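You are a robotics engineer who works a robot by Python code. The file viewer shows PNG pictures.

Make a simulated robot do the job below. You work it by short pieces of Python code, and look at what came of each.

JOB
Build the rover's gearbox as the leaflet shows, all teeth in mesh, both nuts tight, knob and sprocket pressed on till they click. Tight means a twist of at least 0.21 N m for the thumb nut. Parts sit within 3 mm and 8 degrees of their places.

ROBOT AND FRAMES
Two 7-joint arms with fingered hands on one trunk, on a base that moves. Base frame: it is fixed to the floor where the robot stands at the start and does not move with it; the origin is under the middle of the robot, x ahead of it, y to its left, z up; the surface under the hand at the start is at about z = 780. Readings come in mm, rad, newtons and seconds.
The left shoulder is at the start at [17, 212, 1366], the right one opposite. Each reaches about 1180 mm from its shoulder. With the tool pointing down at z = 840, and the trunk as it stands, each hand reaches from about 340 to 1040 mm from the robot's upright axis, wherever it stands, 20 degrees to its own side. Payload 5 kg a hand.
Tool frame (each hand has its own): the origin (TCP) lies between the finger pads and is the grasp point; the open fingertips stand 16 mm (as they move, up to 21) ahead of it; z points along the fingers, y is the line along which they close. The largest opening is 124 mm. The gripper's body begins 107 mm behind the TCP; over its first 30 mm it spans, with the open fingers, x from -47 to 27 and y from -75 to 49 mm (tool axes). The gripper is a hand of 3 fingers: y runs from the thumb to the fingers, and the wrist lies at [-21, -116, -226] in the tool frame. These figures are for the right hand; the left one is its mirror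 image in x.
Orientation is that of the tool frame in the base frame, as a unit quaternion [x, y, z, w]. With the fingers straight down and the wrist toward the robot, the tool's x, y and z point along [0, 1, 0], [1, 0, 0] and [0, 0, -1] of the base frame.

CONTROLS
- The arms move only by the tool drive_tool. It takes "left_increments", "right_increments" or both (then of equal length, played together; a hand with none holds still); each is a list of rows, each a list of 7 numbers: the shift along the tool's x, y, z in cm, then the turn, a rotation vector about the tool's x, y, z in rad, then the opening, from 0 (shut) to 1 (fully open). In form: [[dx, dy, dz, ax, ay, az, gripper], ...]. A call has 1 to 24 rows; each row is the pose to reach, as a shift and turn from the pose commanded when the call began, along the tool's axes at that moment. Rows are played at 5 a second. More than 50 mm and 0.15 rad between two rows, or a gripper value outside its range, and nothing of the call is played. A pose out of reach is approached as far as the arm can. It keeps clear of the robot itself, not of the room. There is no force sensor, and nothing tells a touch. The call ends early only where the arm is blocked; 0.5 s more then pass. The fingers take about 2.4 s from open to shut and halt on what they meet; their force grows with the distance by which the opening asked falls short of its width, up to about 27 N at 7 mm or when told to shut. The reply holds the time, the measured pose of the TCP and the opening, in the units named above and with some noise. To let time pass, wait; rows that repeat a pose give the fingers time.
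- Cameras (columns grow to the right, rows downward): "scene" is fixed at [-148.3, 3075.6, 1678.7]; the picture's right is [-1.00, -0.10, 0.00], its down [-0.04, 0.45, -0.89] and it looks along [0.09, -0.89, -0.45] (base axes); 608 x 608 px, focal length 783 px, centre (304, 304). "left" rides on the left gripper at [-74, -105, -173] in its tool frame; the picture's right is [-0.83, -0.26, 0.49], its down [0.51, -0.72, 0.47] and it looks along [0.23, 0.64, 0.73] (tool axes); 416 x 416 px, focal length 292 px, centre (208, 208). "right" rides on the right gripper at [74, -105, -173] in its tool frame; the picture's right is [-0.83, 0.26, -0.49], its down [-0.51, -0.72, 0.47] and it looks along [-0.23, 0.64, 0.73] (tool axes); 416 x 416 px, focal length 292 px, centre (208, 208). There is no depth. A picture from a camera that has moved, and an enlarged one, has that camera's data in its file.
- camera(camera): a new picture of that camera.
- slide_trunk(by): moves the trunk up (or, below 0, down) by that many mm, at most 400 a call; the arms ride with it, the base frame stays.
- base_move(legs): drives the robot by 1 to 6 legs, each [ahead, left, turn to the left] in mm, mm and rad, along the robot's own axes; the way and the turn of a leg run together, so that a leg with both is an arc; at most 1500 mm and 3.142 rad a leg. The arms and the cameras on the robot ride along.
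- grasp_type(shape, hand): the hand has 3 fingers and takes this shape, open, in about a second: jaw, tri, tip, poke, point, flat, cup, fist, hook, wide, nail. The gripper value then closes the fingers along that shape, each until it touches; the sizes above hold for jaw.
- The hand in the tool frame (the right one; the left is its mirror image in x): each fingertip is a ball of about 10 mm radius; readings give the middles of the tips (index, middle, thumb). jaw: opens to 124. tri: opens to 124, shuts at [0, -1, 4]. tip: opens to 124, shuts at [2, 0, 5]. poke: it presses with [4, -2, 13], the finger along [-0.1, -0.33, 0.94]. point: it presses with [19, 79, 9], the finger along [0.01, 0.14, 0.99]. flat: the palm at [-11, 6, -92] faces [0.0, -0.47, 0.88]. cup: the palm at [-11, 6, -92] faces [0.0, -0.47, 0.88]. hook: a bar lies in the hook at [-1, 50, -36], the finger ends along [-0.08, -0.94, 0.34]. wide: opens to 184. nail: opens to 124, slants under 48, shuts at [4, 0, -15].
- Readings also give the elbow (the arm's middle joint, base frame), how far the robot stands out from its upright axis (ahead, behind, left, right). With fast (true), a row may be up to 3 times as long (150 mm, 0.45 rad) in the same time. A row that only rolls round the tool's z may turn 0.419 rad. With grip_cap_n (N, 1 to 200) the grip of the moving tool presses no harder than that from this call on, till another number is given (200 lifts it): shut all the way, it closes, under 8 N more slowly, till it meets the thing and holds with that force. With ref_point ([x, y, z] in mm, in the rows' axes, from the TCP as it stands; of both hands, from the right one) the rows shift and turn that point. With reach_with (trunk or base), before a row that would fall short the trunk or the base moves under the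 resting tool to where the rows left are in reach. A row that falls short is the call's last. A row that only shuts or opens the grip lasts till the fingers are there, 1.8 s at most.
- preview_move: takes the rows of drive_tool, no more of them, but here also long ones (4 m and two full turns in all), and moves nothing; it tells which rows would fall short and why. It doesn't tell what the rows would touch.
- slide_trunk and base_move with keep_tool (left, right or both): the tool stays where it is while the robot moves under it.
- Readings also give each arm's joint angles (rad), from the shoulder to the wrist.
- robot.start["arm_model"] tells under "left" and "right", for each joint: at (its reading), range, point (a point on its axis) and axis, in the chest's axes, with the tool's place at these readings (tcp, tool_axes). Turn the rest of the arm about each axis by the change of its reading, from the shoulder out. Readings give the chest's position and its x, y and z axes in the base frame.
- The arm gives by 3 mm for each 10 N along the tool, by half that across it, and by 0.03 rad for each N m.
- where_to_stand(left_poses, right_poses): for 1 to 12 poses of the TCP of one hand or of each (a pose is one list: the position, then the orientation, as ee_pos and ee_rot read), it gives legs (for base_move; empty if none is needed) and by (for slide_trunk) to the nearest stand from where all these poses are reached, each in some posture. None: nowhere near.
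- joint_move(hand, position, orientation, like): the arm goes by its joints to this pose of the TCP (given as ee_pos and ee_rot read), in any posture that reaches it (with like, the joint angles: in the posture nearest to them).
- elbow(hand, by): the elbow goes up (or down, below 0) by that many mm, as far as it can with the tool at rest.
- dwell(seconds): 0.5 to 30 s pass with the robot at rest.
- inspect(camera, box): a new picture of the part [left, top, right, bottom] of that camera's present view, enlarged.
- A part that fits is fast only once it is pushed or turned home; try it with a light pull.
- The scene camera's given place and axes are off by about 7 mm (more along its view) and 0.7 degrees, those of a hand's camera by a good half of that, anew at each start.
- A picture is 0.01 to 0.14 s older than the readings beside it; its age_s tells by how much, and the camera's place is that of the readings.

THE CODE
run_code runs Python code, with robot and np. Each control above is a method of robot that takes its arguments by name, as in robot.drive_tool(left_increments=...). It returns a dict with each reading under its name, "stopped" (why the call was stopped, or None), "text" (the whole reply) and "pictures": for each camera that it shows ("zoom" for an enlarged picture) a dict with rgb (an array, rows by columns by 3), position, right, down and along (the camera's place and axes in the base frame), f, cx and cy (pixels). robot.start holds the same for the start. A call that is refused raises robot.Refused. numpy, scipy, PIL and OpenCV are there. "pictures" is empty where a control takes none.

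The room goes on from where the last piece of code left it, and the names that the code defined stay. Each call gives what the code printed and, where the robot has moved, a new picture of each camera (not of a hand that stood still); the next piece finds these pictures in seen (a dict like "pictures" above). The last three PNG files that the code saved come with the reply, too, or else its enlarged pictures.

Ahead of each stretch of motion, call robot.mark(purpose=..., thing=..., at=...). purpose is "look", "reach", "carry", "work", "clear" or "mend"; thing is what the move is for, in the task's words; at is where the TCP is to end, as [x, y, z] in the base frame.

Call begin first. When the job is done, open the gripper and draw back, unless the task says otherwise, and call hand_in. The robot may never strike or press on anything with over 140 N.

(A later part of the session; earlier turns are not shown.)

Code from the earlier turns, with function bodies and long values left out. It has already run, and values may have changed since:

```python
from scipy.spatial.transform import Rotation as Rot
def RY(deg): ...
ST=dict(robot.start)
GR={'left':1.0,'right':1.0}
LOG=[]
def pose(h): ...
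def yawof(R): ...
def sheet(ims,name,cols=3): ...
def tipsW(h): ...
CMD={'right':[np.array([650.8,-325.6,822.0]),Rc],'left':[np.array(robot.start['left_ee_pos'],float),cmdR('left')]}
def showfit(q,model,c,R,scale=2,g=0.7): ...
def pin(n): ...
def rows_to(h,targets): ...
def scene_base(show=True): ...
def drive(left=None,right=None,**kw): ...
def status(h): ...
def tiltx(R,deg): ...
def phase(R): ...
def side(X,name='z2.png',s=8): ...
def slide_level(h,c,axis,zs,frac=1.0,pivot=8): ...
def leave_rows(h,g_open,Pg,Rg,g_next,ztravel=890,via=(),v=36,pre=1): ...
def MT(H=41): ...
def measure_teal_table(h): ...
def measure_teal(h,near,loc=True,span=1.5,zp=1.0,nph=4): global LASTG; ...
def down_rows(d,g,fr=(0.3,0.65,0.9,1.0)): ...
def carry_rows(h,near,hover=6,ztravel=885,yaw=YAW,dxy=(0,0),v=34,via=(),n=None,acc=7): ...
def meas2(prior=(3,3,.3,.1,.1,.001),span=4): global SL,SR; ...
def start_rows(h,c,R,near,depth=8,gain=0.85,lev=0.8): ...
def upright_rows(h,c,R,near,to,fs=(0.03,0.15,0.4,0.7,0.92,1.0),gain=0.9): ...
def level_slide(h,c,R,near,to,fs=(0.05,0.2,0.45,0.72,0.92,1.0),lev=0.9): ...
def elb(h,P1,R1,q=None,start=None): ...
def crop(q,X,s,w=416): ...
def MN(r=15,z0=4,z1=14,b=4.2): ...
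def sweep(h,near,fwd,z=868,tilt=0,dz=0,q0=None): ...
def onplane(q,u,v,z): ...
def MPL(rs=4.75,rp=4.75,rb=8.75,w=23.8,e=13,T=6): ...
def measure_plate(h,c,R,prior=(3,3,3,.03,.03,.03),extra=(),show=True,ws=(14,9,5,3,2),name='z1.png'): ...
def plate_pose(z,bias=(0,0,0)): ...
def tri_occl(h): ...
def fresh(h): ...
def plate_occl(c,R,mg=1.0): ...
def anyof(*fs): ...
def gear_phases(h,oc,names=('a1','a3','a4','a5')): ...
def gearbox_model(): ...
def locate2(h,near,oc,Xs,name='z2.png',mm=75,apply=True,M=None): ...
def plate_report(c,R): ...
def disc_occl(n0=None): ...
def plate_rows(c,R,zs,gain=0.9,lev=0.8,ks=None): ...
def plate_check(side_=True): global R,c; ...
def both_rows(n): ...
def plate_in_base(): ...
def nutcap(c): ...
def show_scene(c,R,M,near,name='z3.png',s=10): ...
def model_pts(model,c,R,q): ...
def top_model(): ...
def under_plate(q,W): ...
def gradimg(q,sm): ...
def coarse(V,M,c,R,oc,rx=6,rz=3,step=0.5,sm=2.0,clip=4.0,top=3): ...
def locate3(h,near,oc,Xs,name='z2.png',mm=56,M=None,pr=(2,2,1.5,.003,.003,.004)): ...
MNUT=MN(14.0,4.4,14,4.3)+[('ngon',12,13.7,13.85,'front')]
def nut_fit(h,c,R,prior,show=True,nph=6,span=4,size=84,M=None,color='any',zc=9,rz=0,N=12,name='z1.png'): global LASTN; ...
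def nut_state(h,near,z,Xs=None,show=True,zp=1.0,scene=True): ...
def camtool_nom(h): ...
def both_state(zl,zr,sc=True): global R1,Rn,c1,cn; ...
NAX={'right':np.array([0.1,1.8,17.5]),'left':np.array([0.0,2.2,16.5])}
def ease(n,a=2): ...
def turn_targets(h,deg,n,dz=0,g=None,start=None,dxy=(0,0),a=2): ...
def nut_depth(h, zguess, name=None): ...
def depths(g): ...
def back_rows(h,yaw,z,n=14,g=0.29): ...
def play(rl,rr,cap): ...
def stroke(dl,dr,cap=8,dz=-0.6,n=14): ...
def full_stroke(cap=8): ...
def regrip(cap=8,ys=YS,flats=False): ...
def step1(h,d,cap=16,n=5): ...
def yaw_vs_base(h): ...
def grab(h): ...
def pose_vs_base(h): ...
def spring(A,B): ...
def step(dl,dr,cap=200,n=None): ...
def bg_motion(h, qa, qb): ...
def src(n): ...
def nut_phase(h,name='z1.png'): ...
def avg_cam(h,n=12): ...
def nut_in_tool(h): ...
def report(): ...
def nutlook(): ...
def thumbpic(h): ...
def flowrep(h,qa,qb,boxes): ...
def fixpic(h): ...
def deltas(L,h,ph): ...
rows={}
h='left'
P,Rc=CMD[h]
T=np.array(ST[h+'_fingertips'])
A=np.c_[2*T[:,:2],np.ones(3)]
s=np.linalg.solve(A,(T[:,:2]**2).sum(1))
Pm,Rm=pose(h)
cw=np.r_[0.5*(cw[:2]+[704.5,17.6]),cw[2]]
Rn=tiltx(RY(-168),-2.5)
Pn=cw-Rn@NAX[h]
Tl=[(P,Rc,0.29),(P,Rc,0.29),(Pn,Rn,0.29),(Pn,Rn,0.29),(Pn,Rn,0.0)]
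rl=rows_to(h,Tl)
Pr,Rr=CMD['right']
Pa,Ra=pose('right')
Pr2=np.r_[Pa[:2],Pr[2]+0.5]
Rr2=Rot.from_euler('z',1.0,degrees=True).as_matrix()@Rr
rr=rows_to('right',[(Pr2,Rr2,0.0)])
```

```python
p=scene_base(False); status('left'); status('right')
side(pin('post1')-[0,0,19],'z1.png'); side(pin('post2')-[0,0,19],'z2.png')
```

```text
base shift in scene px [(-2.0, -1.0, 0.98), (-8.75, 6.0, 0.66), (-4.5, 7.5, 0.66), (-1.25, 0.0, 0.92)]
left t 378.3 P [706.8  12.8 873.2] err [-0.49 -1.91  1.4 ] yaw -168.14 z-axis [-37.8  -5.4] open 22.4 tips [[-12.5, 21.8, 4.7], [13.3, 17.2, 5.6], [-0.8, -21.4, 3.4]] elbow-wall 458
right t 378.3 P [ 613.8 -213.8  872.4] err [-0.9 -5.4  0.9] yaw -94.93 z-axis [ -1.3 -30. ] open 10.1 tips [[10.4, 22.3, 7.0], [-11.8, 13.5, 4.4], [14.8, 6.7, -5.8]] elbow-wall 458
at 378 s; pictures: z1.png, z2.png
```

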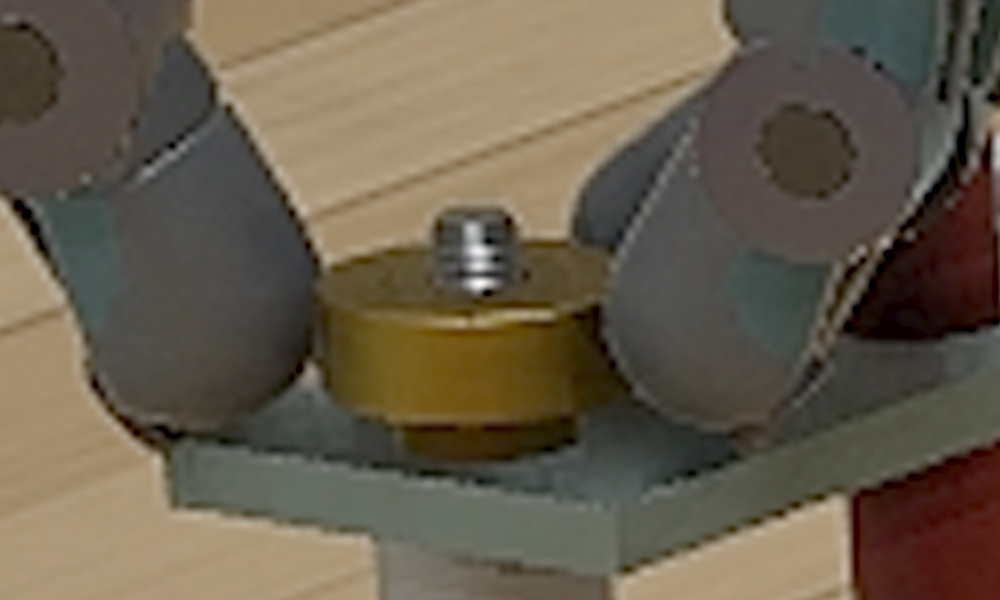

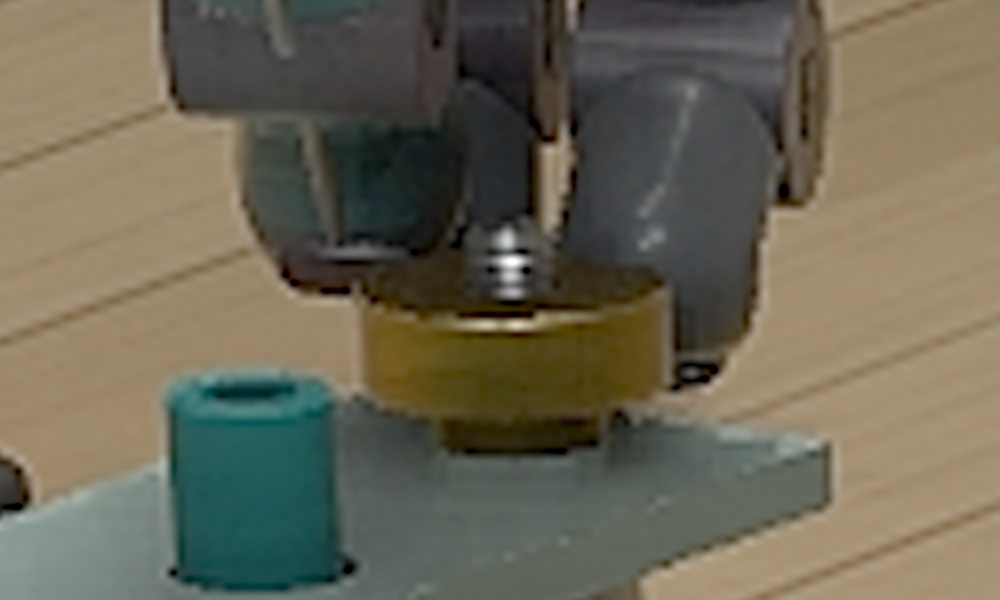

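```python
robot.mark(purpose='work',thing='thumb nut on the first post',at=[float(x) for x in CMD['left'][0]])
h='left'; P,Rc=CMD[h]; P1_=P+[0,0,0.6]
T=[(P1_,Rc,0.0)]*3+turn_targets(h,-27,5,dz=0,g=0.0,start=(P1_,Rc),a=1)
rl=rows_to(h,T)
Pr,Rr=CMD['right']
rr=rows_to('right',[(Pr+[0,0,3],Rr,0.33),(Pr+[0,0,10],Rr,0.33),(Pr+[0,0,19],Rr,0.33),(Pr+[0,0,26],Rr,0.33),(Pr+[0,0,29],Rr,0.33)])
t=robot.preview_move(left_increments=rl)['text']; print(t[:200]); assert 'every row is in reach' in t
play(rl,rr,200); report()
c,R,t,q=nut_in_tool('left'); print('nut',c,'phase %.2f'%(phase(R)%30),'in tool',t); sheet([showfit(q,MNUT,c,R,2,.6)],'z1.png'); p=scene_base(False)
```

```text
every row is in reach
left fingertips at the last pose, as now bent (base frame): [[688.0, 31.0, 868.0], [686.0, 6.0, 868.0], [728.0, 9.0, 868.0]]
left behind aim 0.20 deg err in tool [ 1.33 -2.23  0.2 ] thumb x -6.1 rad 18.7 zt [11.44 13.43 12.51]
right behind aim 0.06 deg err in tool [0.52 1.44 0.84] thumb x -0.2 rad 31.6 zt [39.59 39.69 39.5 ]
nut [705.71  16.62 855.86] phase 12.08 in tool [-4.63  1.48 16.06]
base shift in scene px [(-2.0, -1.0, 0.98), (-7.0, 5.5, 0.6), (-4.5, 7.5, 0.67), (-1.25, 0.0, 0.92)]
at 380 s; pictures: scene, right, left, z1.png
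```

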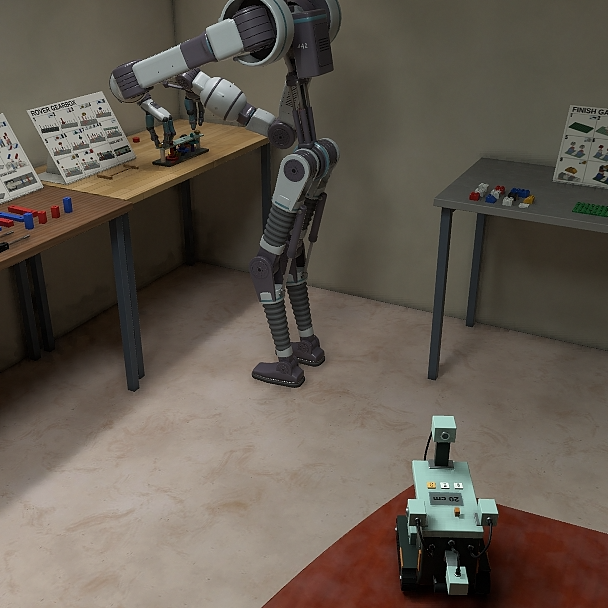

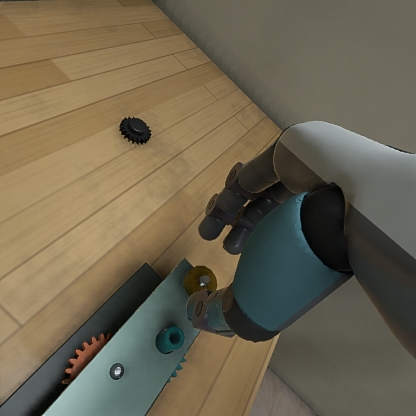

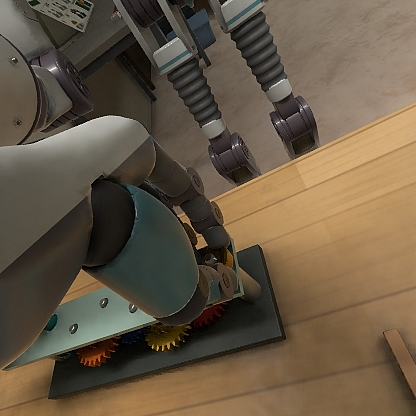

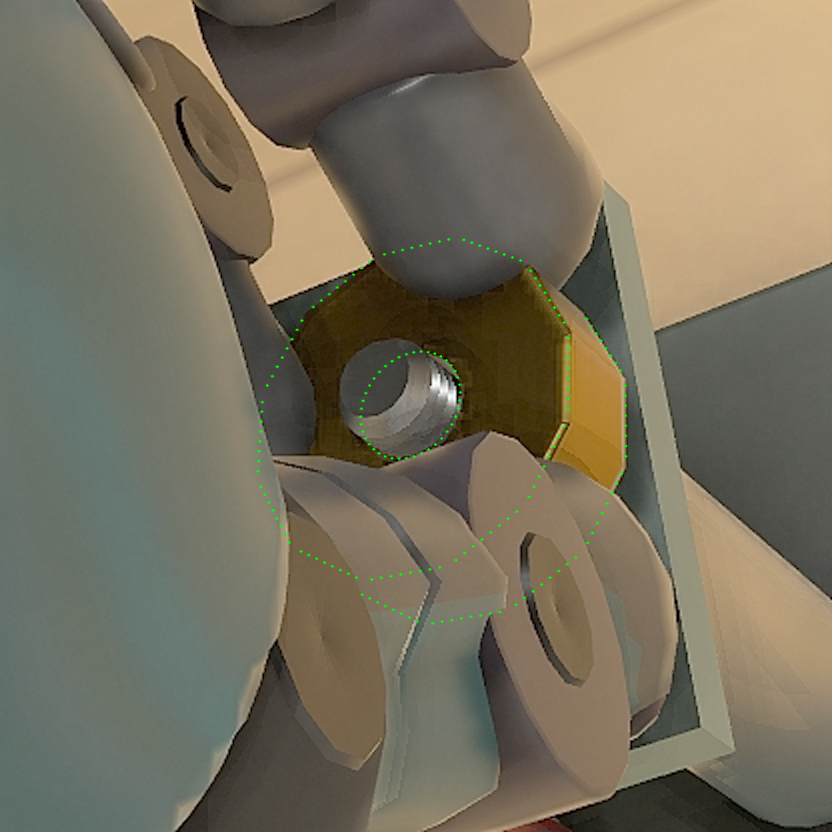

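```python
def sim(mu,kt,x0,deg,shift,T0=0.22,ramp=0.005,ka=6.7,n=9000,pre=0.0):
    # tool frame at start = world; + rotation about tool z is tightening; nut at origin
    H=np.array([-x0,-1.7]); H0=H.copy(); y=np.array([18.5,18.5]); th=np.array([0.,-19.]); s=np.zeros(3); an=0.; pk=0; Cp=None; ap=0.; out=[]
    for i in range(n):
        f=max(0,(i-600)/(n-900)); f=min(f,1); a=np.radians(deg)*max(0,(f-pre)/(1-pre)); c,sn=np.cos(a),np.sin(a); R=np.array([[c,-sn],[sn,c]])
        cmd=R@(H0+[-shift*f,0])
        C=H+np.array([[12.6,y[0]],[-12.6,y[1]],th])@R.T; d=np.linalg.norm(C,axis=1); nr=C/d[:,None]; tg=np.c_[-nr[:,1],nr[:,0]]
        N=np.maximum(0,16*(21.8-d))
        if Cp is not None and i>500: s+=((C-Cp)*tg).sum(1)-(a-ap)*(d-13.7)
        ft=np.clip(20*s,-mu*N,mu*N); s=ft/20; Tq=ft.sum()*0.0137; lim=T0+ramp*np.degrees(an)
        if Tq>lim: da=min((Tq-lim)/0.0137/60/13.7,0.002)*0.5; an+=da; s-=da*13.7
        F=nr*N[:,None]-tg*ft[:,None]; Fl=F@R; Cp=C; ap=a; pk=max(pk,Tq); g=0.004
        H=H+g*(F.sum(0)+ka*(cmd-H)); y=y+g*(Fl[:2,1]-13.5-0.55*(y-17.5)); th=th+g*np.array([Fl[2,0]-kt*th[0],Fl[2,1]+27+1.1*(-th[1]-18.5)])
    return dict(adv=round(np.degrees(an),1),pk=round(pk,2),errx=round((R.T@(H-cmd))[0],1),thx=round(th[0],1),nutx=round((R.T@-H)[0],1))
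for mu,kt in ((0.35,3),(0.6,2),(0.6,5),(1.0,2),(1.0,5)):
    print('mu',mu,'kt',kt)
    for x0,deg,sh in ((0.5,15,0),(1.1,32,0),(3.3,32,0),(-2.5,27,0),(-1,18,6.5),(-2.5,12,8),(0,20,6),(0,30,7)):
        print('   ',x0,deg,sh,{k:float(v) for k,v in sim(mu,kt,x0,deg,sh,n=5000).items()})
```

```text
mu 0.35 kt 3
    0.5 15 0 {'adv': 6.0, 'pk': 0.25, 'errx': 0.6, 'thx': -3.9, 'nutx': -0.1}
    1.1 32 0 {'adv': 6.8, 'pk': 0.25, 'errx': -1.6, 'thx': -6.8, 'nutx': 2.7}
    3.3 32 0 {'adv': 0.0, 'pk': 0.17, 'errx': -4.0, 'thx': -9.0, 'nutx': 7.3}
    -2.5 27 0 {'adv': 0.0, 'pk': 0.2, 'errx': 4.5, 'thx': 0.2, 'nutx': -7.0}
    -1 18 6.5 {'adv': 3.4, 'pk': 0.24, 'errx': 2.7, 'thx': 2.9, 'nutx': 2.8}
    -2.5 12 8 {'adv': 7.9, 'pk': 0.26, 'errx': 9.3, 'thx': 4.3, 'nutx': -3.8}
    0 20 6 {'adv': 0.5, 'pk': 0.22, 'errx': 0.8, 'thx': 0.3, 'nutx': 5.2}
    0 30 7 {'adv': 1.5, 'pk': 0.23, 'errx': 0.1, 'thx': -0.2, 'nutx': 6.9}
mu 0.6 kt 2
    0.5 15 0 {'adv': 3.3, 'pk': 0.24, 'errx': 0.9, 'thx': -5.8, 'nutx': -0.4}
    1.1 32 0 {'adv': 16.2, 'pk': 0.3, 'errx': 0.6, 'thx': -8.7, 'nutx': 0.5}
    3.3 32 0 {'adv': 1.3, 'pk': 0.23, 'errx': -1.8, 'thx': -12.9, 'nutx': 5.1}
    -2.5 27 0 {'adv': 0.9, 'pk': 0.22, 'errx': 4.6, 'thx': -0.4, 'nutx': -7.1}
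    -1 18 6.5 {'adv': 18.8, 'pk': 0.31, 'errx': 6.6, 'thx': 4.5, 'nutx': -1.1}
    -2.5 12 8 {'adv': 14.0, 'pk': 0.29, 'errx': 9.1, 'thx': 8.4, 'nutx': -3.6}
    0 20 6 {'adv': 18.2, 'pk': 0.31, 'errx': 4.3, 'thx': 1.1, 'nutx': 1.7}
    0 30 7 {'adv': 21.5, 'pk': 0.33, 'errx': 3.2, 'thx': 1.5, 'nutx': 3.8}
mu 0.6 kt 5
    0.5 15 0 {'adv': 8.5, 'pk': 0.26, 'errx': 0.3, 'thx': -2.3, 'nutx': 0.2}
    1.1 32 0 {'adv': 23.6, 'pk': 0.34, 'errx': -0.2, 'thx': -3.4, 'nutx': 1.3}
    3.3 32 0 {'adv': 21.5, 'pk': 0.33, 'errx': -2.4, 'thx': -4.7, 'nutx': 5.7}
    -2.5 27 0 {'adv': 14.9, 'pk': 0.3, 'errx': 3.4, 'thx': -1.1, 'nutx': -5.9}
    -1 18 6.5 {'adv': 16.4, 'pk': 0.3, 'errx': 6.5, 'thx': 1.4, 'nutx': -1.0}
    -2.5 12 8 {'adv': 9.2, 'pk': 0.27, 'errx': 9.1, 'thx': 2.5, 'nutx': -3.6}
    0 20 6 {'adv': 17.4, 'pk': 0.31, 'errx': 4.5, 'thx': 0.6, 'nutx': 1.5}
    0 30 7 {'adv': 21.2, 'pk': 0.33, 'errx': 3.6, 'thx': 0.9, 'nutx': 3.4}
mu 1.0 kt 2
    0.5 15 0 {'adv': 3.3, 'pk': 0.24, 'errx': 0.9, 'thx': -5.8, 'nutx': -0.4}
    1.1 32 0 {'adv': 16.2, 'pk': 0.3, 'errx': 0.6, 'thx': -8.7, 'nutx': 0.5}
    3.3 32 0 {'adv': 15.9, 'pk': 0.3, 'errx': -1.4, 'thx': -11.5, 'nutx': 4.7}
    -2.5 27 0 {'adv': 8.4, 'pk': 0.26, 'errx': 4.7, 'thx': 1.2, 'nutx': -7.2}
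    -1 18 6.5 {'adv': 19.8, 'pk': 0.32, 'errx': 6.7, 'thx': 4.7, 'nutx': -1.2}
    -2.5 12 8 {'adv': 18.0, 'pk': 0.31, 'errx': 9.0, 'thx': 9.2, 'nutx': -3.5}
    0 20 6 {'adv': 20.3, 'pk': 0.32, 'errx': 4.9, 'thx': 1.1, 'nutx': 1.1}
    0 30 7 {'adv': 30.3, 'pk': 0.37, 'errx': 5.6, 'thx': 1.3, 'nutx': 1.4}
mu 1.0 kt 5
    0.5 15 0 {'adv': 8.5, 'pk': 0.26, 'errx': 0.3, 'thx': -2.3, 'nutx': 0.2}
    1.1 32 0 {'adv': 23.6, 'pk': 0.34, 'errx': -0.2, 'thx': -3.4, 'nutx': 1.3}
    3.3 32 0 {'adv': 23.9, 'pk': 0.34, 'errx': -2.3, 'thx': -4.4, 'nutx': 5.6}
    -2.5 27 0 {'adv': 17.3, 'pk': 0.31, 'errx': 3.5, 'thx': -0.8, 'nutx': -6.0}
    -1 18 6.5 {'adv': 17.2, 'pk': 0.31, 'errx': 6.6, 'thx': 1.4, 'nutx': -1.1}
    -2.5 12 8 {'adv': 11.0, 'pk': 0.28, 'errx': 9.2, 'thx': 2.8, 'nutx': -3.7}
    0 20 6 {'adv': 19.1, 'pk': 0.32, 'errx': 5.1, 'thx': 0.5, 'nutx': 0.9}
    0 30 7 {'adv': 28.7, 'pk': 0.37, 'errx': 5.9, 'thx': 0.6, 'nutx': 1.1}
at 380 s; pictures: none, as the robot has not moved
```

```python
def simv(mu,kt,sat,x0,deg,shift,T0,ramp=0.005,ka=6.7,n=5000,pw=1.0):
    mu,kt,sat,x0,deg,shift,T0,pw=np.broadcast_arrays(*[np.array(v,float) for v in (mu,kt,sat,x0,deg,shift,T0,pw)]); m=len(mu)
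    H=-x0-1.7j; H0=H.copy(); y=np.full((m,2),18.5); th=np.full(m,-19j); s=np.zeros((m,3)); an=np.zeros(m); pk=np.zeros(m); Cp=None; ap=0
    for i in range(n):
        f=min(1,max(0,(i-600)/(n-900))); a=np.radians(deg)*f; R=np.exp(1j*a); cmd=R*(H0-shift*f**pw)
        C=H[:,None]+np.c_[12.6+1j*y[:,0],-12.6+1j*y[:,1],th]*R[:,None]; d=abs(C); nr=C/d; tg=1j*nr; N=np.maximum(0,16*(21.8-d))
        if i>500: s+=((C-Cp)*tg.conj()).real-(a-ap)[:,None]*(d-13.7)
        ft=np.clip(20*s,-mu[:,None]*N,mu[:,None]*N); s=ft/20; Tq=ft.sum(1)*0.0137
        da=np.clip((Tq-T0-ramp*np.degrees(an))/0.0137/60/13.7,0,0.002)*0.5; an+=da; s-=da[:,None]*13.7
        F=nr*N-tg*ft; Fl=F*R.conj()[:,None]; Cp=C; ap=a; pk=np.maximum(pk,Tq); g=0.006
        H=H+g*(F.sum(1)+ka*(cmd-H)); y=y+g*(Fl[:,:2].imag-13.5-0.55*(y-17.5)); th=th+g*((Fl[:,2].real-np.clip(kt*th.real,-sat,sat))+1j*(Fl[:,2].imag+27+1.1*(-th.imag-18.5)))
    return np.degrees(an),pk,((H-cmd)*R.conj()).real,th.real,(-H*R.conj()).real
import itertools
PAR=[(0.3,5,12),(0.4,3,99),(0.45,5,12),(0.6,2,99),(0.6,5,12),(0.9,2,99)]
DES=[(x0,30,sh,pw) for x0 in (1,0,-1,-2,-3,-4) for sh in (0,3,5,7,9) for pw in ((1,0.5) if sh else (1,))]
A=np.array([p+d for d in DES for p in PAR]); r=simv(A[:,0],A[:,1],A[:,2],A[:,3],A[:,4],A[:,5],0.2,pw=A[:,6])
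adv=r[0].reshape(len(DES),-1)
for d,a,e in zip(DES,adv,r[2].reshape(len(DES),-1)): print(d,np.round(a).astype(int),'err',np.round(e).astype(int))
```

```text
(1, 30, 0, 1) [ 5 19 12 15 12 15] err [0 0 1 0 1 0]
(1, 30, 3, 1) [ 3  8 16 21 25 22] err [-2 -1  0  1  2  1]
(1, 30, 3, 0.5) [ 0  5 13 21 25 22] err [-2 -1  0  1  2  1]
(1, 30, 5, 1) [ 1  5 11 16 22 27] err [-2 -1  0  0  2  2]
(1, 30, 5, 0.5) [ 0  2  7 13 19 27] err [-2 -1 -1  0  2  2]
(1, 30, 7, 1) [ 0  3  8 13 17 31] err [ 0 -1  0  0  2  3]
(1, 30, 7, 0.5) [ 0  0  4  9 13 31] err [0 0 0 0 1 3]
(1, 30, 9, 1) [ 0  2  7 11 14 28] err [0 1 1 1 2 3]
(1, 30, 9, 0.5) [ 0  0  2  7  9 26] err [0 0 1 1 1 2]
(0, 30, 0, 1) [15 19 22 16 22 17] err [2 1 1 2 1 2]
(0, 30, 3, 1) [ 5 13 21 22 25 23] err [-1  1  2  3  3  4]
(0, 30, 3, 0.5) [ 1 11 20 22 25 23] err [-1  1  2  3  3  4]
(0, 30, 5, 1) [ 3  9 15 26 27 27] err [-1  1  2  4  4  5]
(0, 30, 5, 0.5) [ 0  5 11 26 27 27] err [-1  0  1  4  4  5]
(0, 30, 7, 1) [ 1  7 11 23 22 31] err [-1  1  2  3  4  5]
(0, 30, 7, 0.5) [ 0  3  6 21 19 31] err [-1  0  1  3  3  5]
(0, 30, 9, 1) [ 1  5  9 20 19 35] err [0 0 0 3 4 6]
(0, 30, 9, 0.5) [ 0  1  4 16 14 35] err [0 0 0 2 3 6]
(-1, 30, 0, 1) [ 9 16 21 12 21 15] err [4 3 2 4 2 4]
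(-1, 30, 3, 1) [10 21 23 19 24 21] err [1 5 4 6 4 6]
(-1, 30, 3, 0.5) [ 6 21 23 19 24 21] err [1 5 4 6 4 6]
(-1, 30, 5, 1) [ 6 18 23 24 26 25] err [1 4 4 7 6 7]
(-1, 30, 5, 0.5) [ 2 15 21 24 26 25] err [1 3 4 7 6 7]
(-1, 30, 7, 1) [ 4 14 17 29 28 30] err [0 3 4 8 7 8]
(-1, 30, 7, 0.5) [ 0  9 13 29 28 30] err [0 3 3 8 7 8]
(-1, 30, 9, 1) [ 3 11 14 34 27 35] err [-1  1  1  9  6  9]
(-1, 30, 9, 0.5) [ 0  6  9 34 26 35] err [0 0 1 9 5 9]
(-2, 30, 0, 1) [ 0  7 17  0 19  8] err [5 5 3 5 3 5]
(-2, 30, 3, 1) [19 12 20  3 21 12] err [6 6 6 7 6 7]
(-2, 30, 3, 0.5) [19 12 20  3 21 12] err [6 6 6 7 6 7]
(-2, 30, 5, 1) [20 15 22  7 23 16] err [5 8 7 9 7 9]
(-2, 30, 5, 0.5) [19 15 22  8 23 17] err [4 8 7 9 7 9]
(-2, 30, 7, 1) [13 19 24 14 24 23] err [ 2  9  8 10  8 10]
(-2, 30, 7, 0.5) [ 8 19 24 16 24 23] err [ 2  9  8 10  8 10]
(-2, 30, 9, 1) [ 9 24 26 25 26 31] err [-1 10 10 11 10 11]
(-2, 30, 9, 0.5) [ 4 24 26 27 26 32] err [-1 10 10 11 10 11]
(-3, 30, 0, 1) [ 0  0  2  0 13  0] err [5 4 4 5 4 5]
(-3, 30, 3, 1) [ 0  0  4  0 10  0] err [7 7 6 7 6 7]
(-3, 30, 3, 0.5) [ 0  0  4  0 10  0] err [7 7 6 7 6 7]
(-3, 30, 5, 1) [0 0 4 0 8 0] err [8 8 8 8 8 9]
(-3, 30, 5, 0.5) [0 0 3 0 8 0] err [8 8 8 8 8 9]
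(-3, 30, 7, 1) [0 0 2 0 6 0] err [ 9  9  9 10  9 10]
(-3, 30, 7, 0.5) [0 0 0 0 5 0] err [ 9  9  9 10  9 10]
(-3, 30, 9, 1) [0 0 0 0 4 0] err [11 11 10 11 11 11]
(-3, 30, 9, 0.5) [0 0 0 0 3 1] err [11 11 10 11 11 12]
(-4, 30, 0, 1) [0 0 0 0 0 1] err [1 2 3 4 3 4]
(-4, 30, 3, 1) [0 0 0 0 0 0] err [2 4 5 6 5 6]
(-4, 30, 3, 0.5) [0 0 0 0 0 0] err [2 4 5 6 5 6]
(-4, 30, 5, 1) [0 0 0 0 0 0] err [2 4 7 7 7 8]
(-4, 30, 5, 0.5) [0 0 0 0 0 0] err [2 4 7 7 7 8]
(-4, 30, 7, 1) [0 0 0 0 0 0] err [1 4 8 9 8 9]
(-4, 30, 7, 0.5) [0 0 0 0 0 0] err [1 4 8 9 8 9]
(-4, 30, 9, 1) [0 0 0 0 0 0] err [ 1  2 10 10 10 10]
(-4, 30, 9, 0.5) [0 0 0 0 0 0] err [ 1  1 10 10 10 10]
at 380 s; pictures: none, as the robot has not moved
```

```python
robot.mark(purpose='work',thing='thumb nut on the first post',at=[float(x) for x in CMD['left'][0]])
h='left'; P,Rc=CMD[h]; c,R,t,q=nut_in_tool(h); Pm,Rm=pose(h); cw=Pm+Rm@(t-[0,0,11]); print(cw)
cw[:2]=0.5*(cw[:2]+[705.0,17.6])
Rn=tiltx(RY(-177),-3.0); Pn=cw-Rn@np.array([-1.0,1.7,4.5]); Pn[2]=871.0
Rh=tiltx(RY(-186),-2.7); Ph=(P+Pn)/2+[0,0,1]
rl=rows_to(h,[(P,Rc,0.29),(P+[0,0,0.5],Rc,0.29),(Ph,Rh,0.29),(Pn+[0,0,0.8],Rn,0.29),(Pn,Rn,0.29),(Pn,Rn,0.0),(Pn,Rn,0.0)])
play(rl,None,200)
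def lrep(h='left'):
    T=np.array(ST[h+'_fingertips']); P,R=pose(h); e=R.T@(P-CMD[h][0])
    c,Rn,t,q=nut_in_tool(h); sheet([showfit(q,MNUT,c,Rn,2,.6)],'z1.png')
    print(h,'yaw aim %.1f behind %.2f'%(yawof(CMD[h][1]),(yawof(R)-yawof(CMD[h][1])+180)%360-180),'err',e,'tips',T.tolist(),'zt',(P+T@R.T)[:,2]-856); print('  nut',c,'phase %.2f'%(phase(Rn)%30),'in tool',t); return t,e
t,e=lrep()
```

```text
[707.57  16.92 867.17]
left yaw aim -177.0 behind 0.07 err [ 0.2  -0.74  0.37] tips [[-11.8, 18.1, 4.4], [13.9, 18.9, 4.3], [-0.3, -20.7, 3.7]] zt [10.96 11.18  9.99]
  nut [705.58  16.19 856.14] phase 12.12 in tool [-0.88  2.79 15.2 ]
at 384 s; pictures: scene, left, z1.png
```

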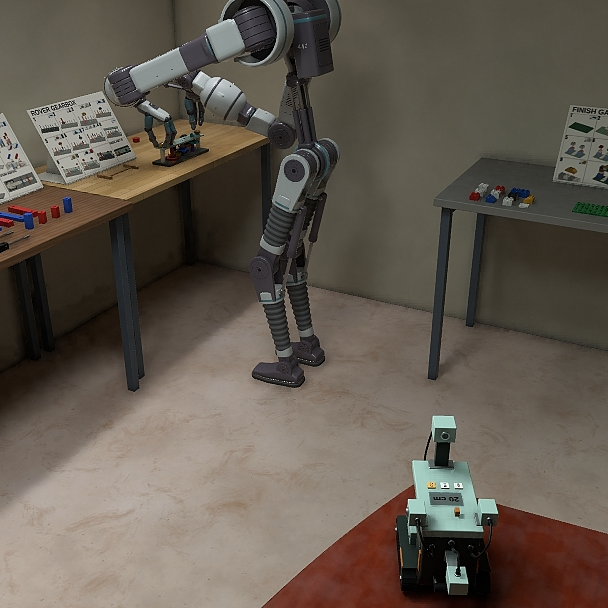

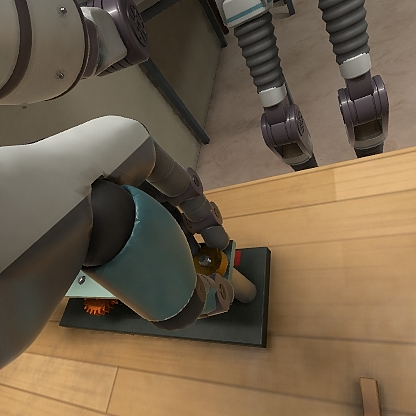

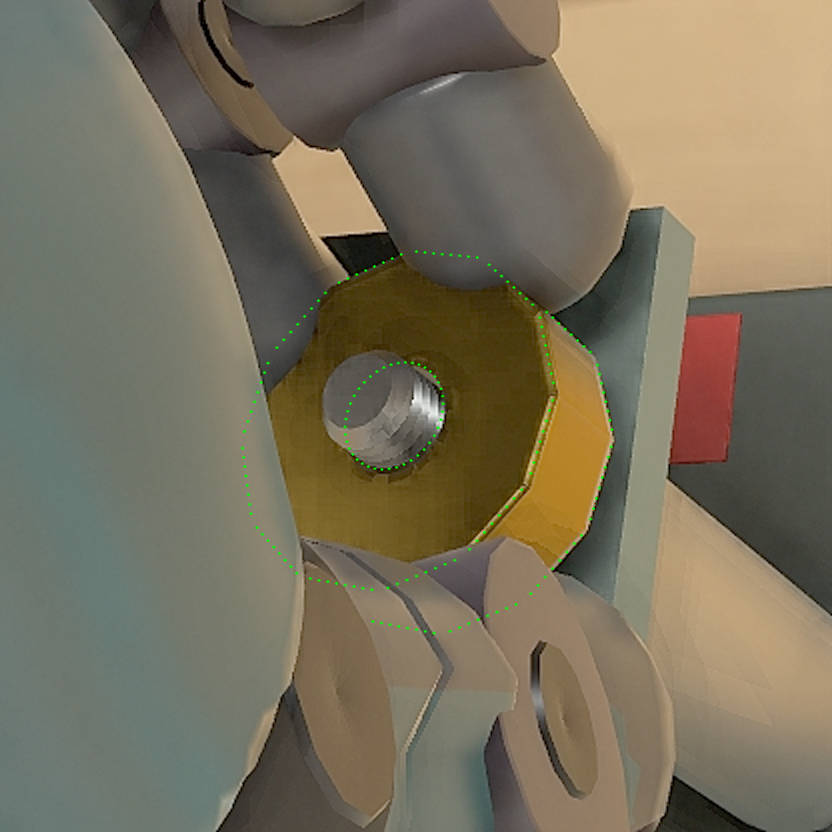

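```python
def drag(h,cw,deg,sh,n=3,tl=0.0,dz=0.0,hold=0):
    P,Rc=CMD[h]; T=[]
    if tl:
        pv=P+Rc@[0,18,4.4]; R2=tiltx(Rc,tl); P=pv-R2@[0,18,4.4]; Rc=R2; T+=[(P,Rc,0.0)]*(1+hold)
    for f in ease(n,1):
        D=Rot.from_euler('z',deg*f,degrees=True).as_matrix(); Rk=D@Rc; x=Rk[:,0]*[1,1,0]
        T.append((cw+D@(P-cw)-x*sh*f+[0,0,dz*f],Rk,0.0))
    rows=rows_to(h,T); tx=robot.preview_move(**{h+'_increments':rows})['text']; assert 'every row is in reach' in tx,tx
    play(rows if h=='left' else None,rows if h=='right' else None,200)
Pm,Rm=pose('left'); CW=Pm+Rm@(t-[0,0,11])
drag('left',CW,-13,2.0,n=3,tl=2.0,hold=1); t,e=lrep()
```

```text
left yaw aim 170.0 behind 0.02 err [ 2.53 -0.96  0.81] tips [[-10.7, 16.6, 3.9], [13.9, 16.6, 3.2], [-1.7, -14.6, 0.9]] zt [11.2  11.87 13.65]
  nut [704.15  16.98 855.73] phase 12.21 in tool [-0.87  3.5  15.06]
at 386 s; pictures: scene, left, z1.png
```

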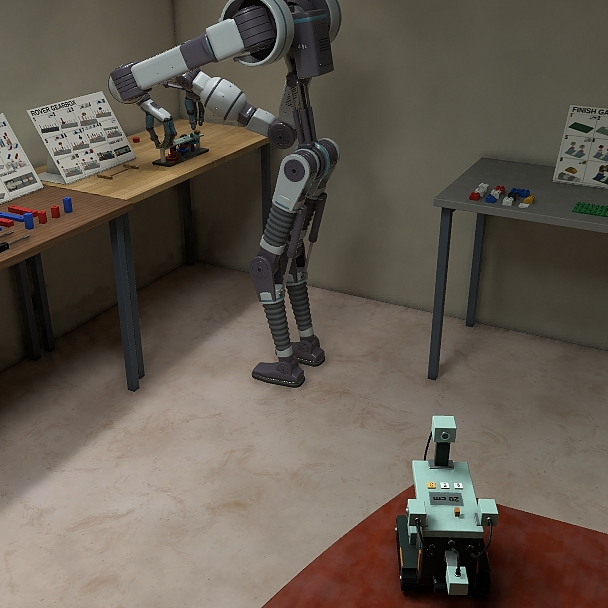

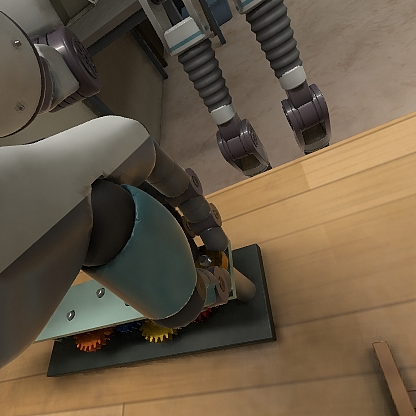

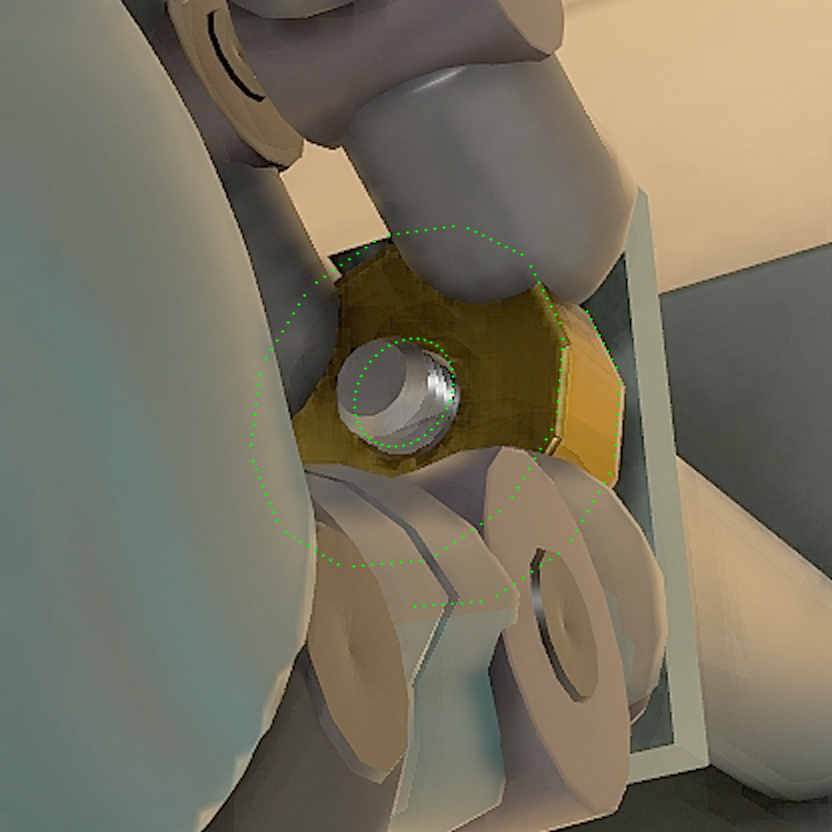

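```python
robot.mark(purpose='work',thing='both thumb nuts',at=[705.,17.,871.])
# left: open, ease back a little; right: turn above its nut and come down round it
h='left'; P,Rc=CMD[h]; cwl=np.array([705.3,16.8,867.0])
Rn=tiltx(RY(-186),-2.0); Pn=cwl-Rn@np.array([-0.9,2.0,4.5]); Pn[2]=871.0
Tl=[(P,Rc,0.29),(P+[0,0,0.5],Rc,0.29),(Pn+[0,0,0.8],Rn,0.29),(Pn,Rn,0.29)]
h='right'; P,Rc=CMD[h]; cwr=np.array([610.3,-210.3,867.0])
Rr=tiltx(RY(-6),-1.8); Pr=cwr-Rr@np.array([-0.9,2.0,4.5]); Pr[2]=871.0
from scipy.spatial.transform import Slerp
sl=Slerp([0,1],Rot.from_matrix([Rc,Rr])); n=12; Tr=[]
for k,f in enumerate(ease(n,1)):
    zf=np.clip((k+1-5)/(n-5),0,1); zf=zf*zf*(3-2*zf)
    X=P+(Pr-P)*min(1,f*1.5); X[2]=P[2]+(Pr[2]-P[2])*zf; Tr.append((X,sl(min(f,1)).as_matrix(),0.31))
rl=rows_to('left',Tl); rr=rows_to('right',Tr)
print(robot.preview_move(left_increments=rl+[rl[-1]]*(n-4),right_increments=rr)['text'][:100])
play(rl,rr,200)
PHA={}; TT={}; ims=[]
for h in ('left','right'):
    c,R,t,q=nut_in_tool(h); PHA[h]=phase(R)%30; TT[h]=t; Pm,Rm=pose(h); print(h,'nut',c,'phase %.2f'%PHA[h],'in tool',t,'err',Rm.T@(Pm-CMD[h][0]),'zt',tipsW(h)[:,2]-856); ims.append(showfit(q,MNUT,c,R,2,.6))
sheet(ims,'z1.png',2)
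```

```text
every row is in reach
left fingertips at the last pose, as now bent (base frame): [[693.0, 28.0, 867
left nut [705.5   16.87 856.87] phase 11.07 in tool [-2.21  1.41 13.73] err [ 1.53 -0.59  2.19] zt [9.23 9.54 8.89]
right nut [ 610.39 -208.69  855.74] phase 9.05 in tool [ 0.27  1.47 13.69] err [-0.94  0.87 -1.17] zt [12.16 12.46 11.45]
at 389 s; pictures: scene, right, left, z1.png
```

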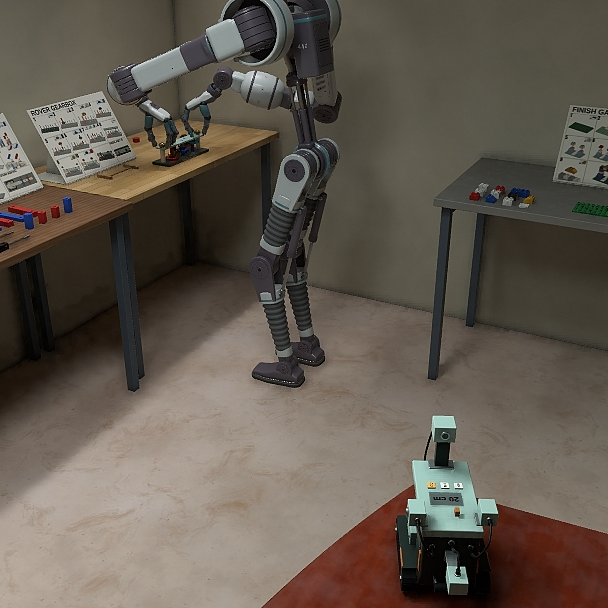

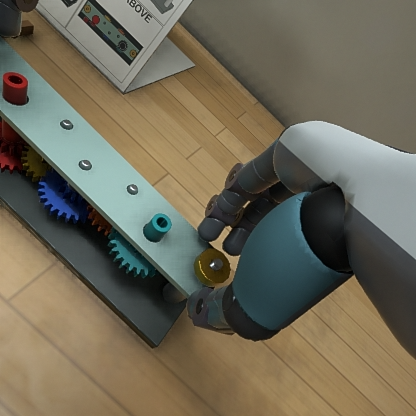

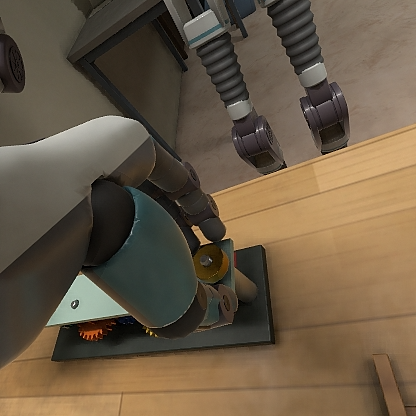

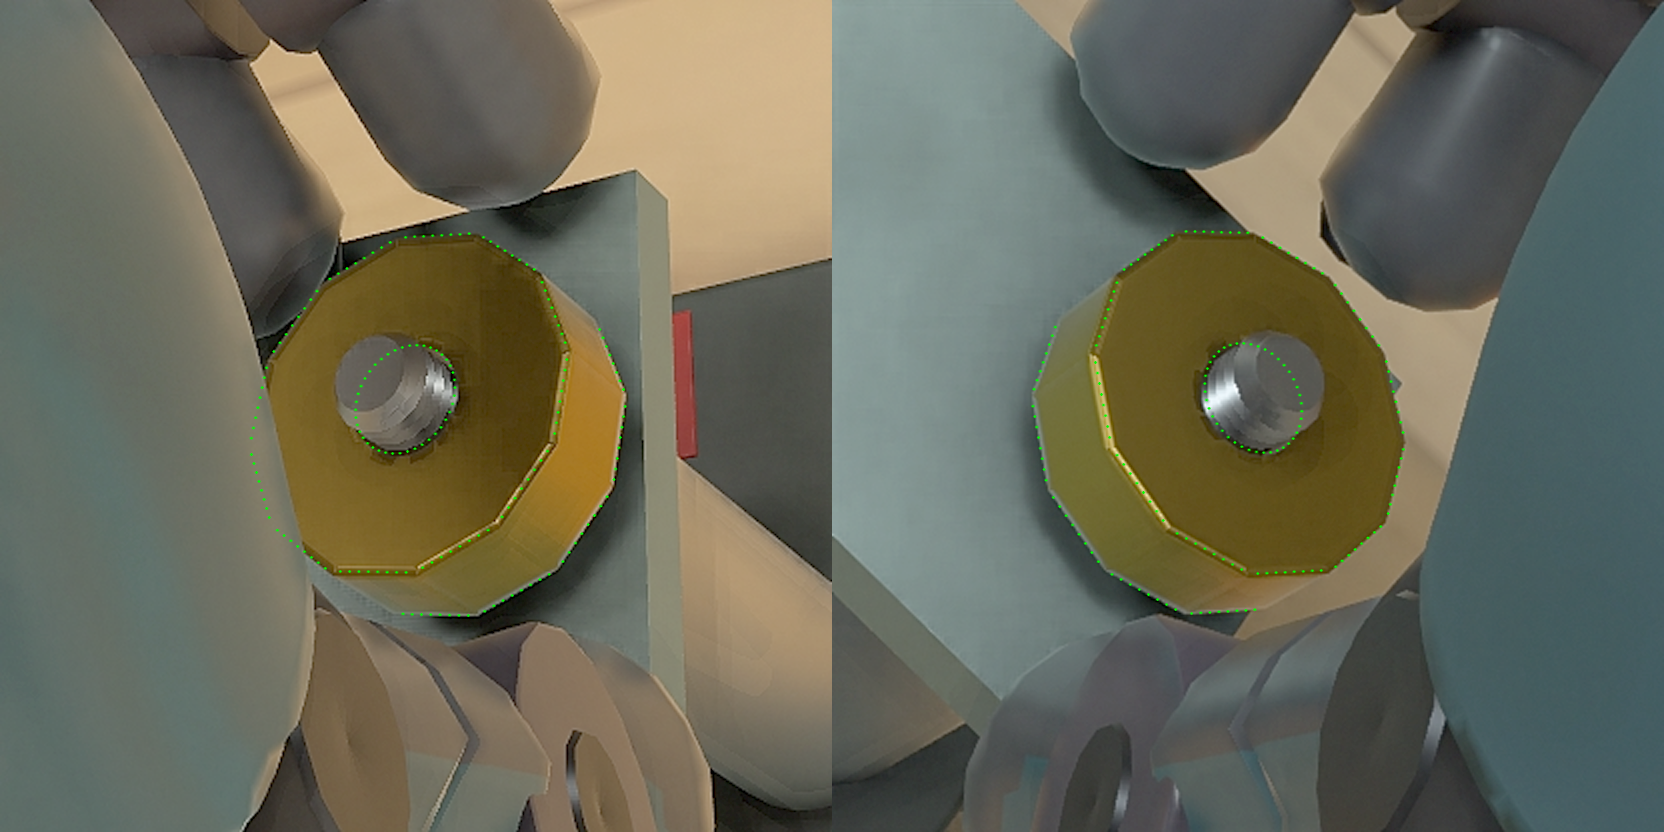

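```python
rows={}
for h,dz,dx in (('left',1.0,0.0),('right',1.5,0.7)):
    P,Rc=CMD[h]; Pn=P+[0,0,dz]+Rc[:,0]*dx
    rows[h]=rows_to(h,[(Pn,Rc,GR[h]),(Pn,Rc,GR[h]),(Pn,Rc,0.0),(Pn,Rc,0.0)])
play(rows['left'],rows['right'],200)
def both():
    ims=[]
    for h in ('left','right'):
        c,R,t,q=nut_in_tool(h); TT[h]=t; Pm,Rm=pose(h); T=np.array(ST[h+'_fingertips'])
        print(h,'yaw %.1f behind %.2f'%(yawof(CMD[h][1]),(yawof(Rm)-yawof(CMD[h][1])+180)%360-180),'phase %.2f (was %.2f)'%(phase(R)%30,PHA[h]),'nut in tool',t,'err',Rm.T@(Pm-CMD[h][0])); print('   tips',T.tolist(),'zt',(T-t)@Rm[2],'r',np.linalg.norm(T[:,:2]-t[:2],axis=1)); ims.append(showfit(q,MNUT,c,R,2,.6))
    sheet(ims,'z1.png',2)
both()
```

```text
left yaw 174.0 behind 0.16 phase 11.76 (was 11.07) nut in tool [-2.59  3.28 16.45] err [ 0.47 -1.13  0.77]
   tips [[-13.4, 18.3, 5.0], [14.0, 18.3, 4.3], [-0.2, -21.3, 3.8]] zt [11.83 12.69 11.94] r [18.51 22.38 24.69]
right yaw -6.0 behind -0.08 phase 9.35 (was 9.05) nut in tool [-1.14  2.11 15.34] err [0.02 0.33 1.01]
   tips [[13.7, 15.7, 4.9], [-12.7, 18.3, 4.4], [0.8, -20.3, 2.9]] zt [10.81 11.41 11.8 ] r [20.12 19.89 22.49]
at 391 s; pictures: scene, right, left, z1.png
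```

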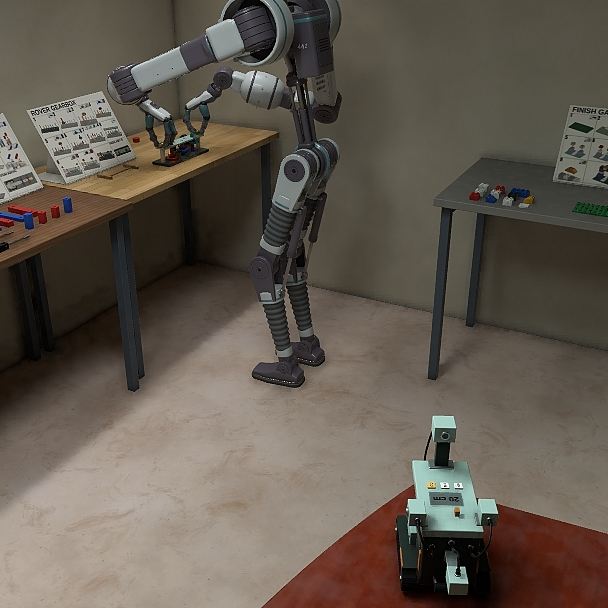

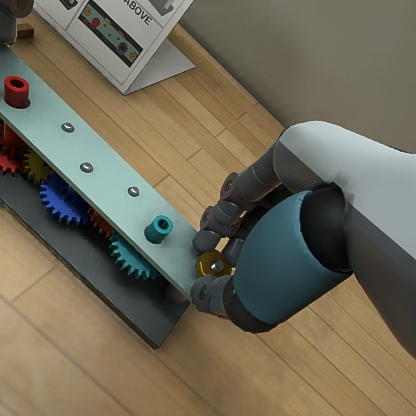

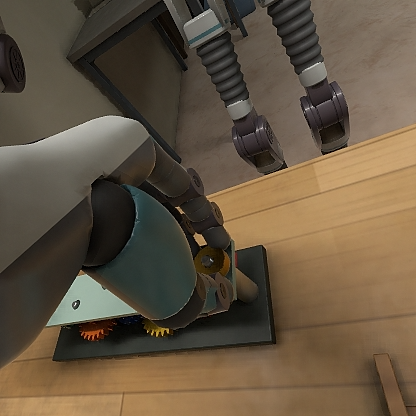

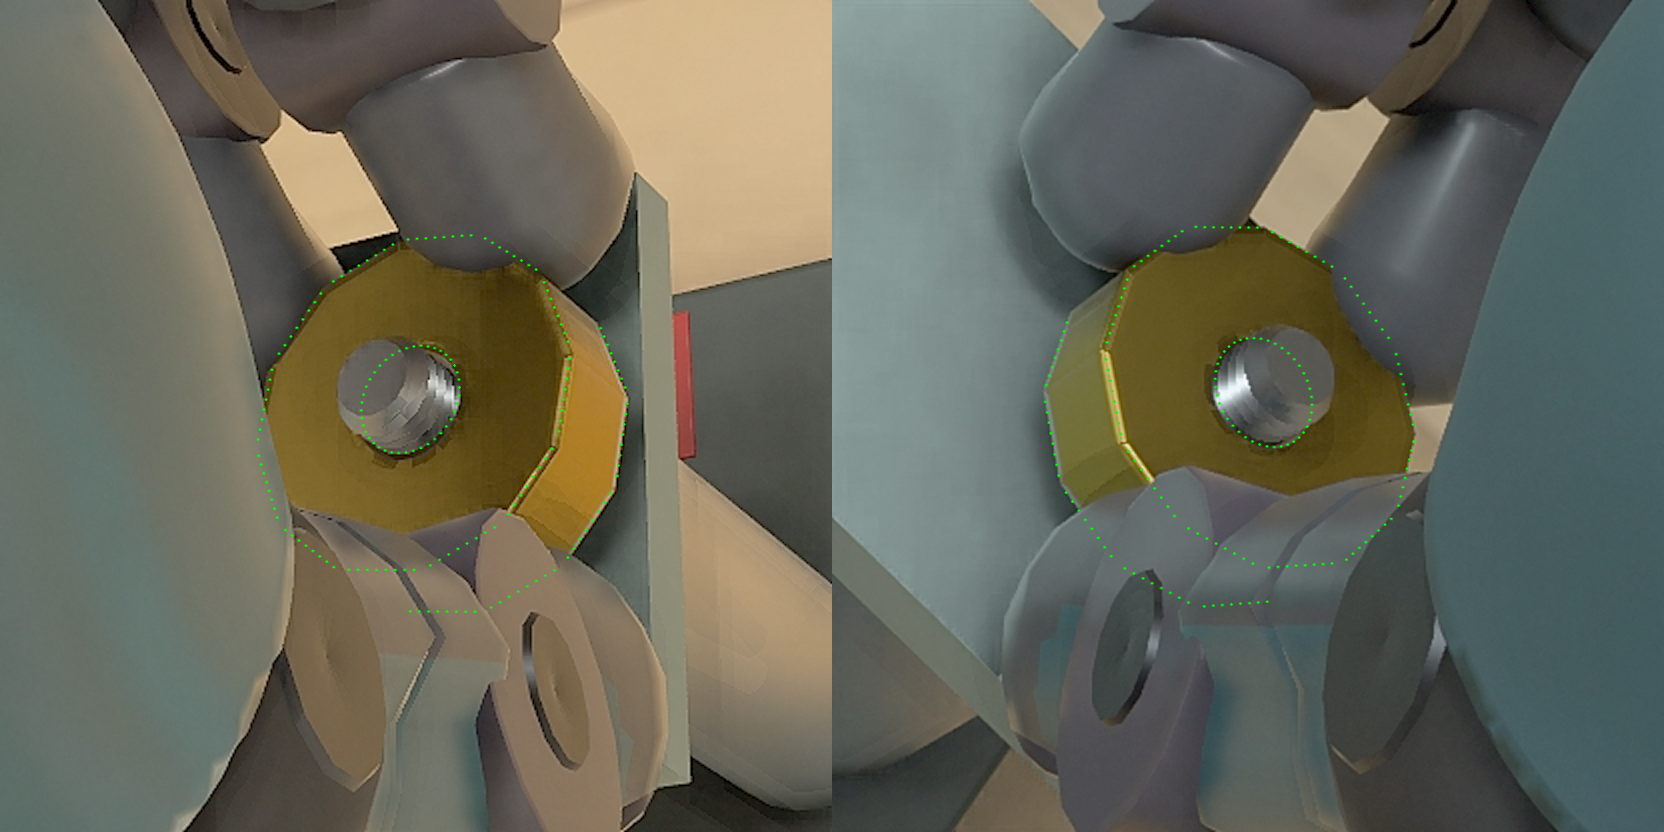

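```python
def brisk(h,deg,sh,dz=0,hold=3,fr=(0.45,1.0,1.0)):
    P,Rc=CMD[h]; Pm,Rm=pose(h); t=TT[h]; cw=P+Rc@np.array([t[0],2.0,4.5]); T=[(P+[0,0,dz],Rc,0.0)]*hold
    for f in fr:
        D=Rot.from_euler('z',deg*f,degrees=True).as_matrix(); Rk=D@Rc; x=Rk[:,0]*[1,1,0]
        T.append((cw+D@(P-cw)-x*sh*f+[0,0,dz],Rk,0.0))
    return rows_to(h,T)
TT['left'][0]=-2.0
rl=brisk('left',-33,5.5,-0.6); rr=brisk('right',-33,4.5,0.0)
tx=robot.preview_move(left_increments=rl,right_increments=rr)['text']; print(tx[:60]); assert 'every row is in reach' in tx
drive(left=rl,right=rr,grip_cap_n=200,fast=True)
both(); p=scene_base(False)
```

```text
every row is in reach
left fingertips at the last pose, as n
left yaw 141.0 behind 0.07 phase 29.33 (was 11.07) nut in tool [-2.17  7.14 24.31] err [ 7.91 -1.6  -8.48]
   tips [[-12.3, 12.8, 3.5], [14.3, 10.2, 3.0], [-5.3, -9.3, 1.1]] zt [20.88 21.53 22.71] r [11.61 16.75 16.73]
right yaw -39.0 behind -0.08 phase 8.32 (was 9.05) nut in tool [ 1.34  3.31 15.35] err [ 2.64 -2.02  1.26]
   tips [[12.9, 15.1, 4.6], [-12.8, 13.3, 3.1], [-2.8, -16.1, 1.5]] zt [11.16 12.46 13.25] r [16.51 17.31 19.85]
base shift in scene px [(-3.5, -1.0, 0.98), (-5.75, 3.75, 0.67), (-4.5, 8.0, 0.62), (-2.0, 0.25, 0.95)]
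at 393 s; pictures: scene, right, left, z1.png
```

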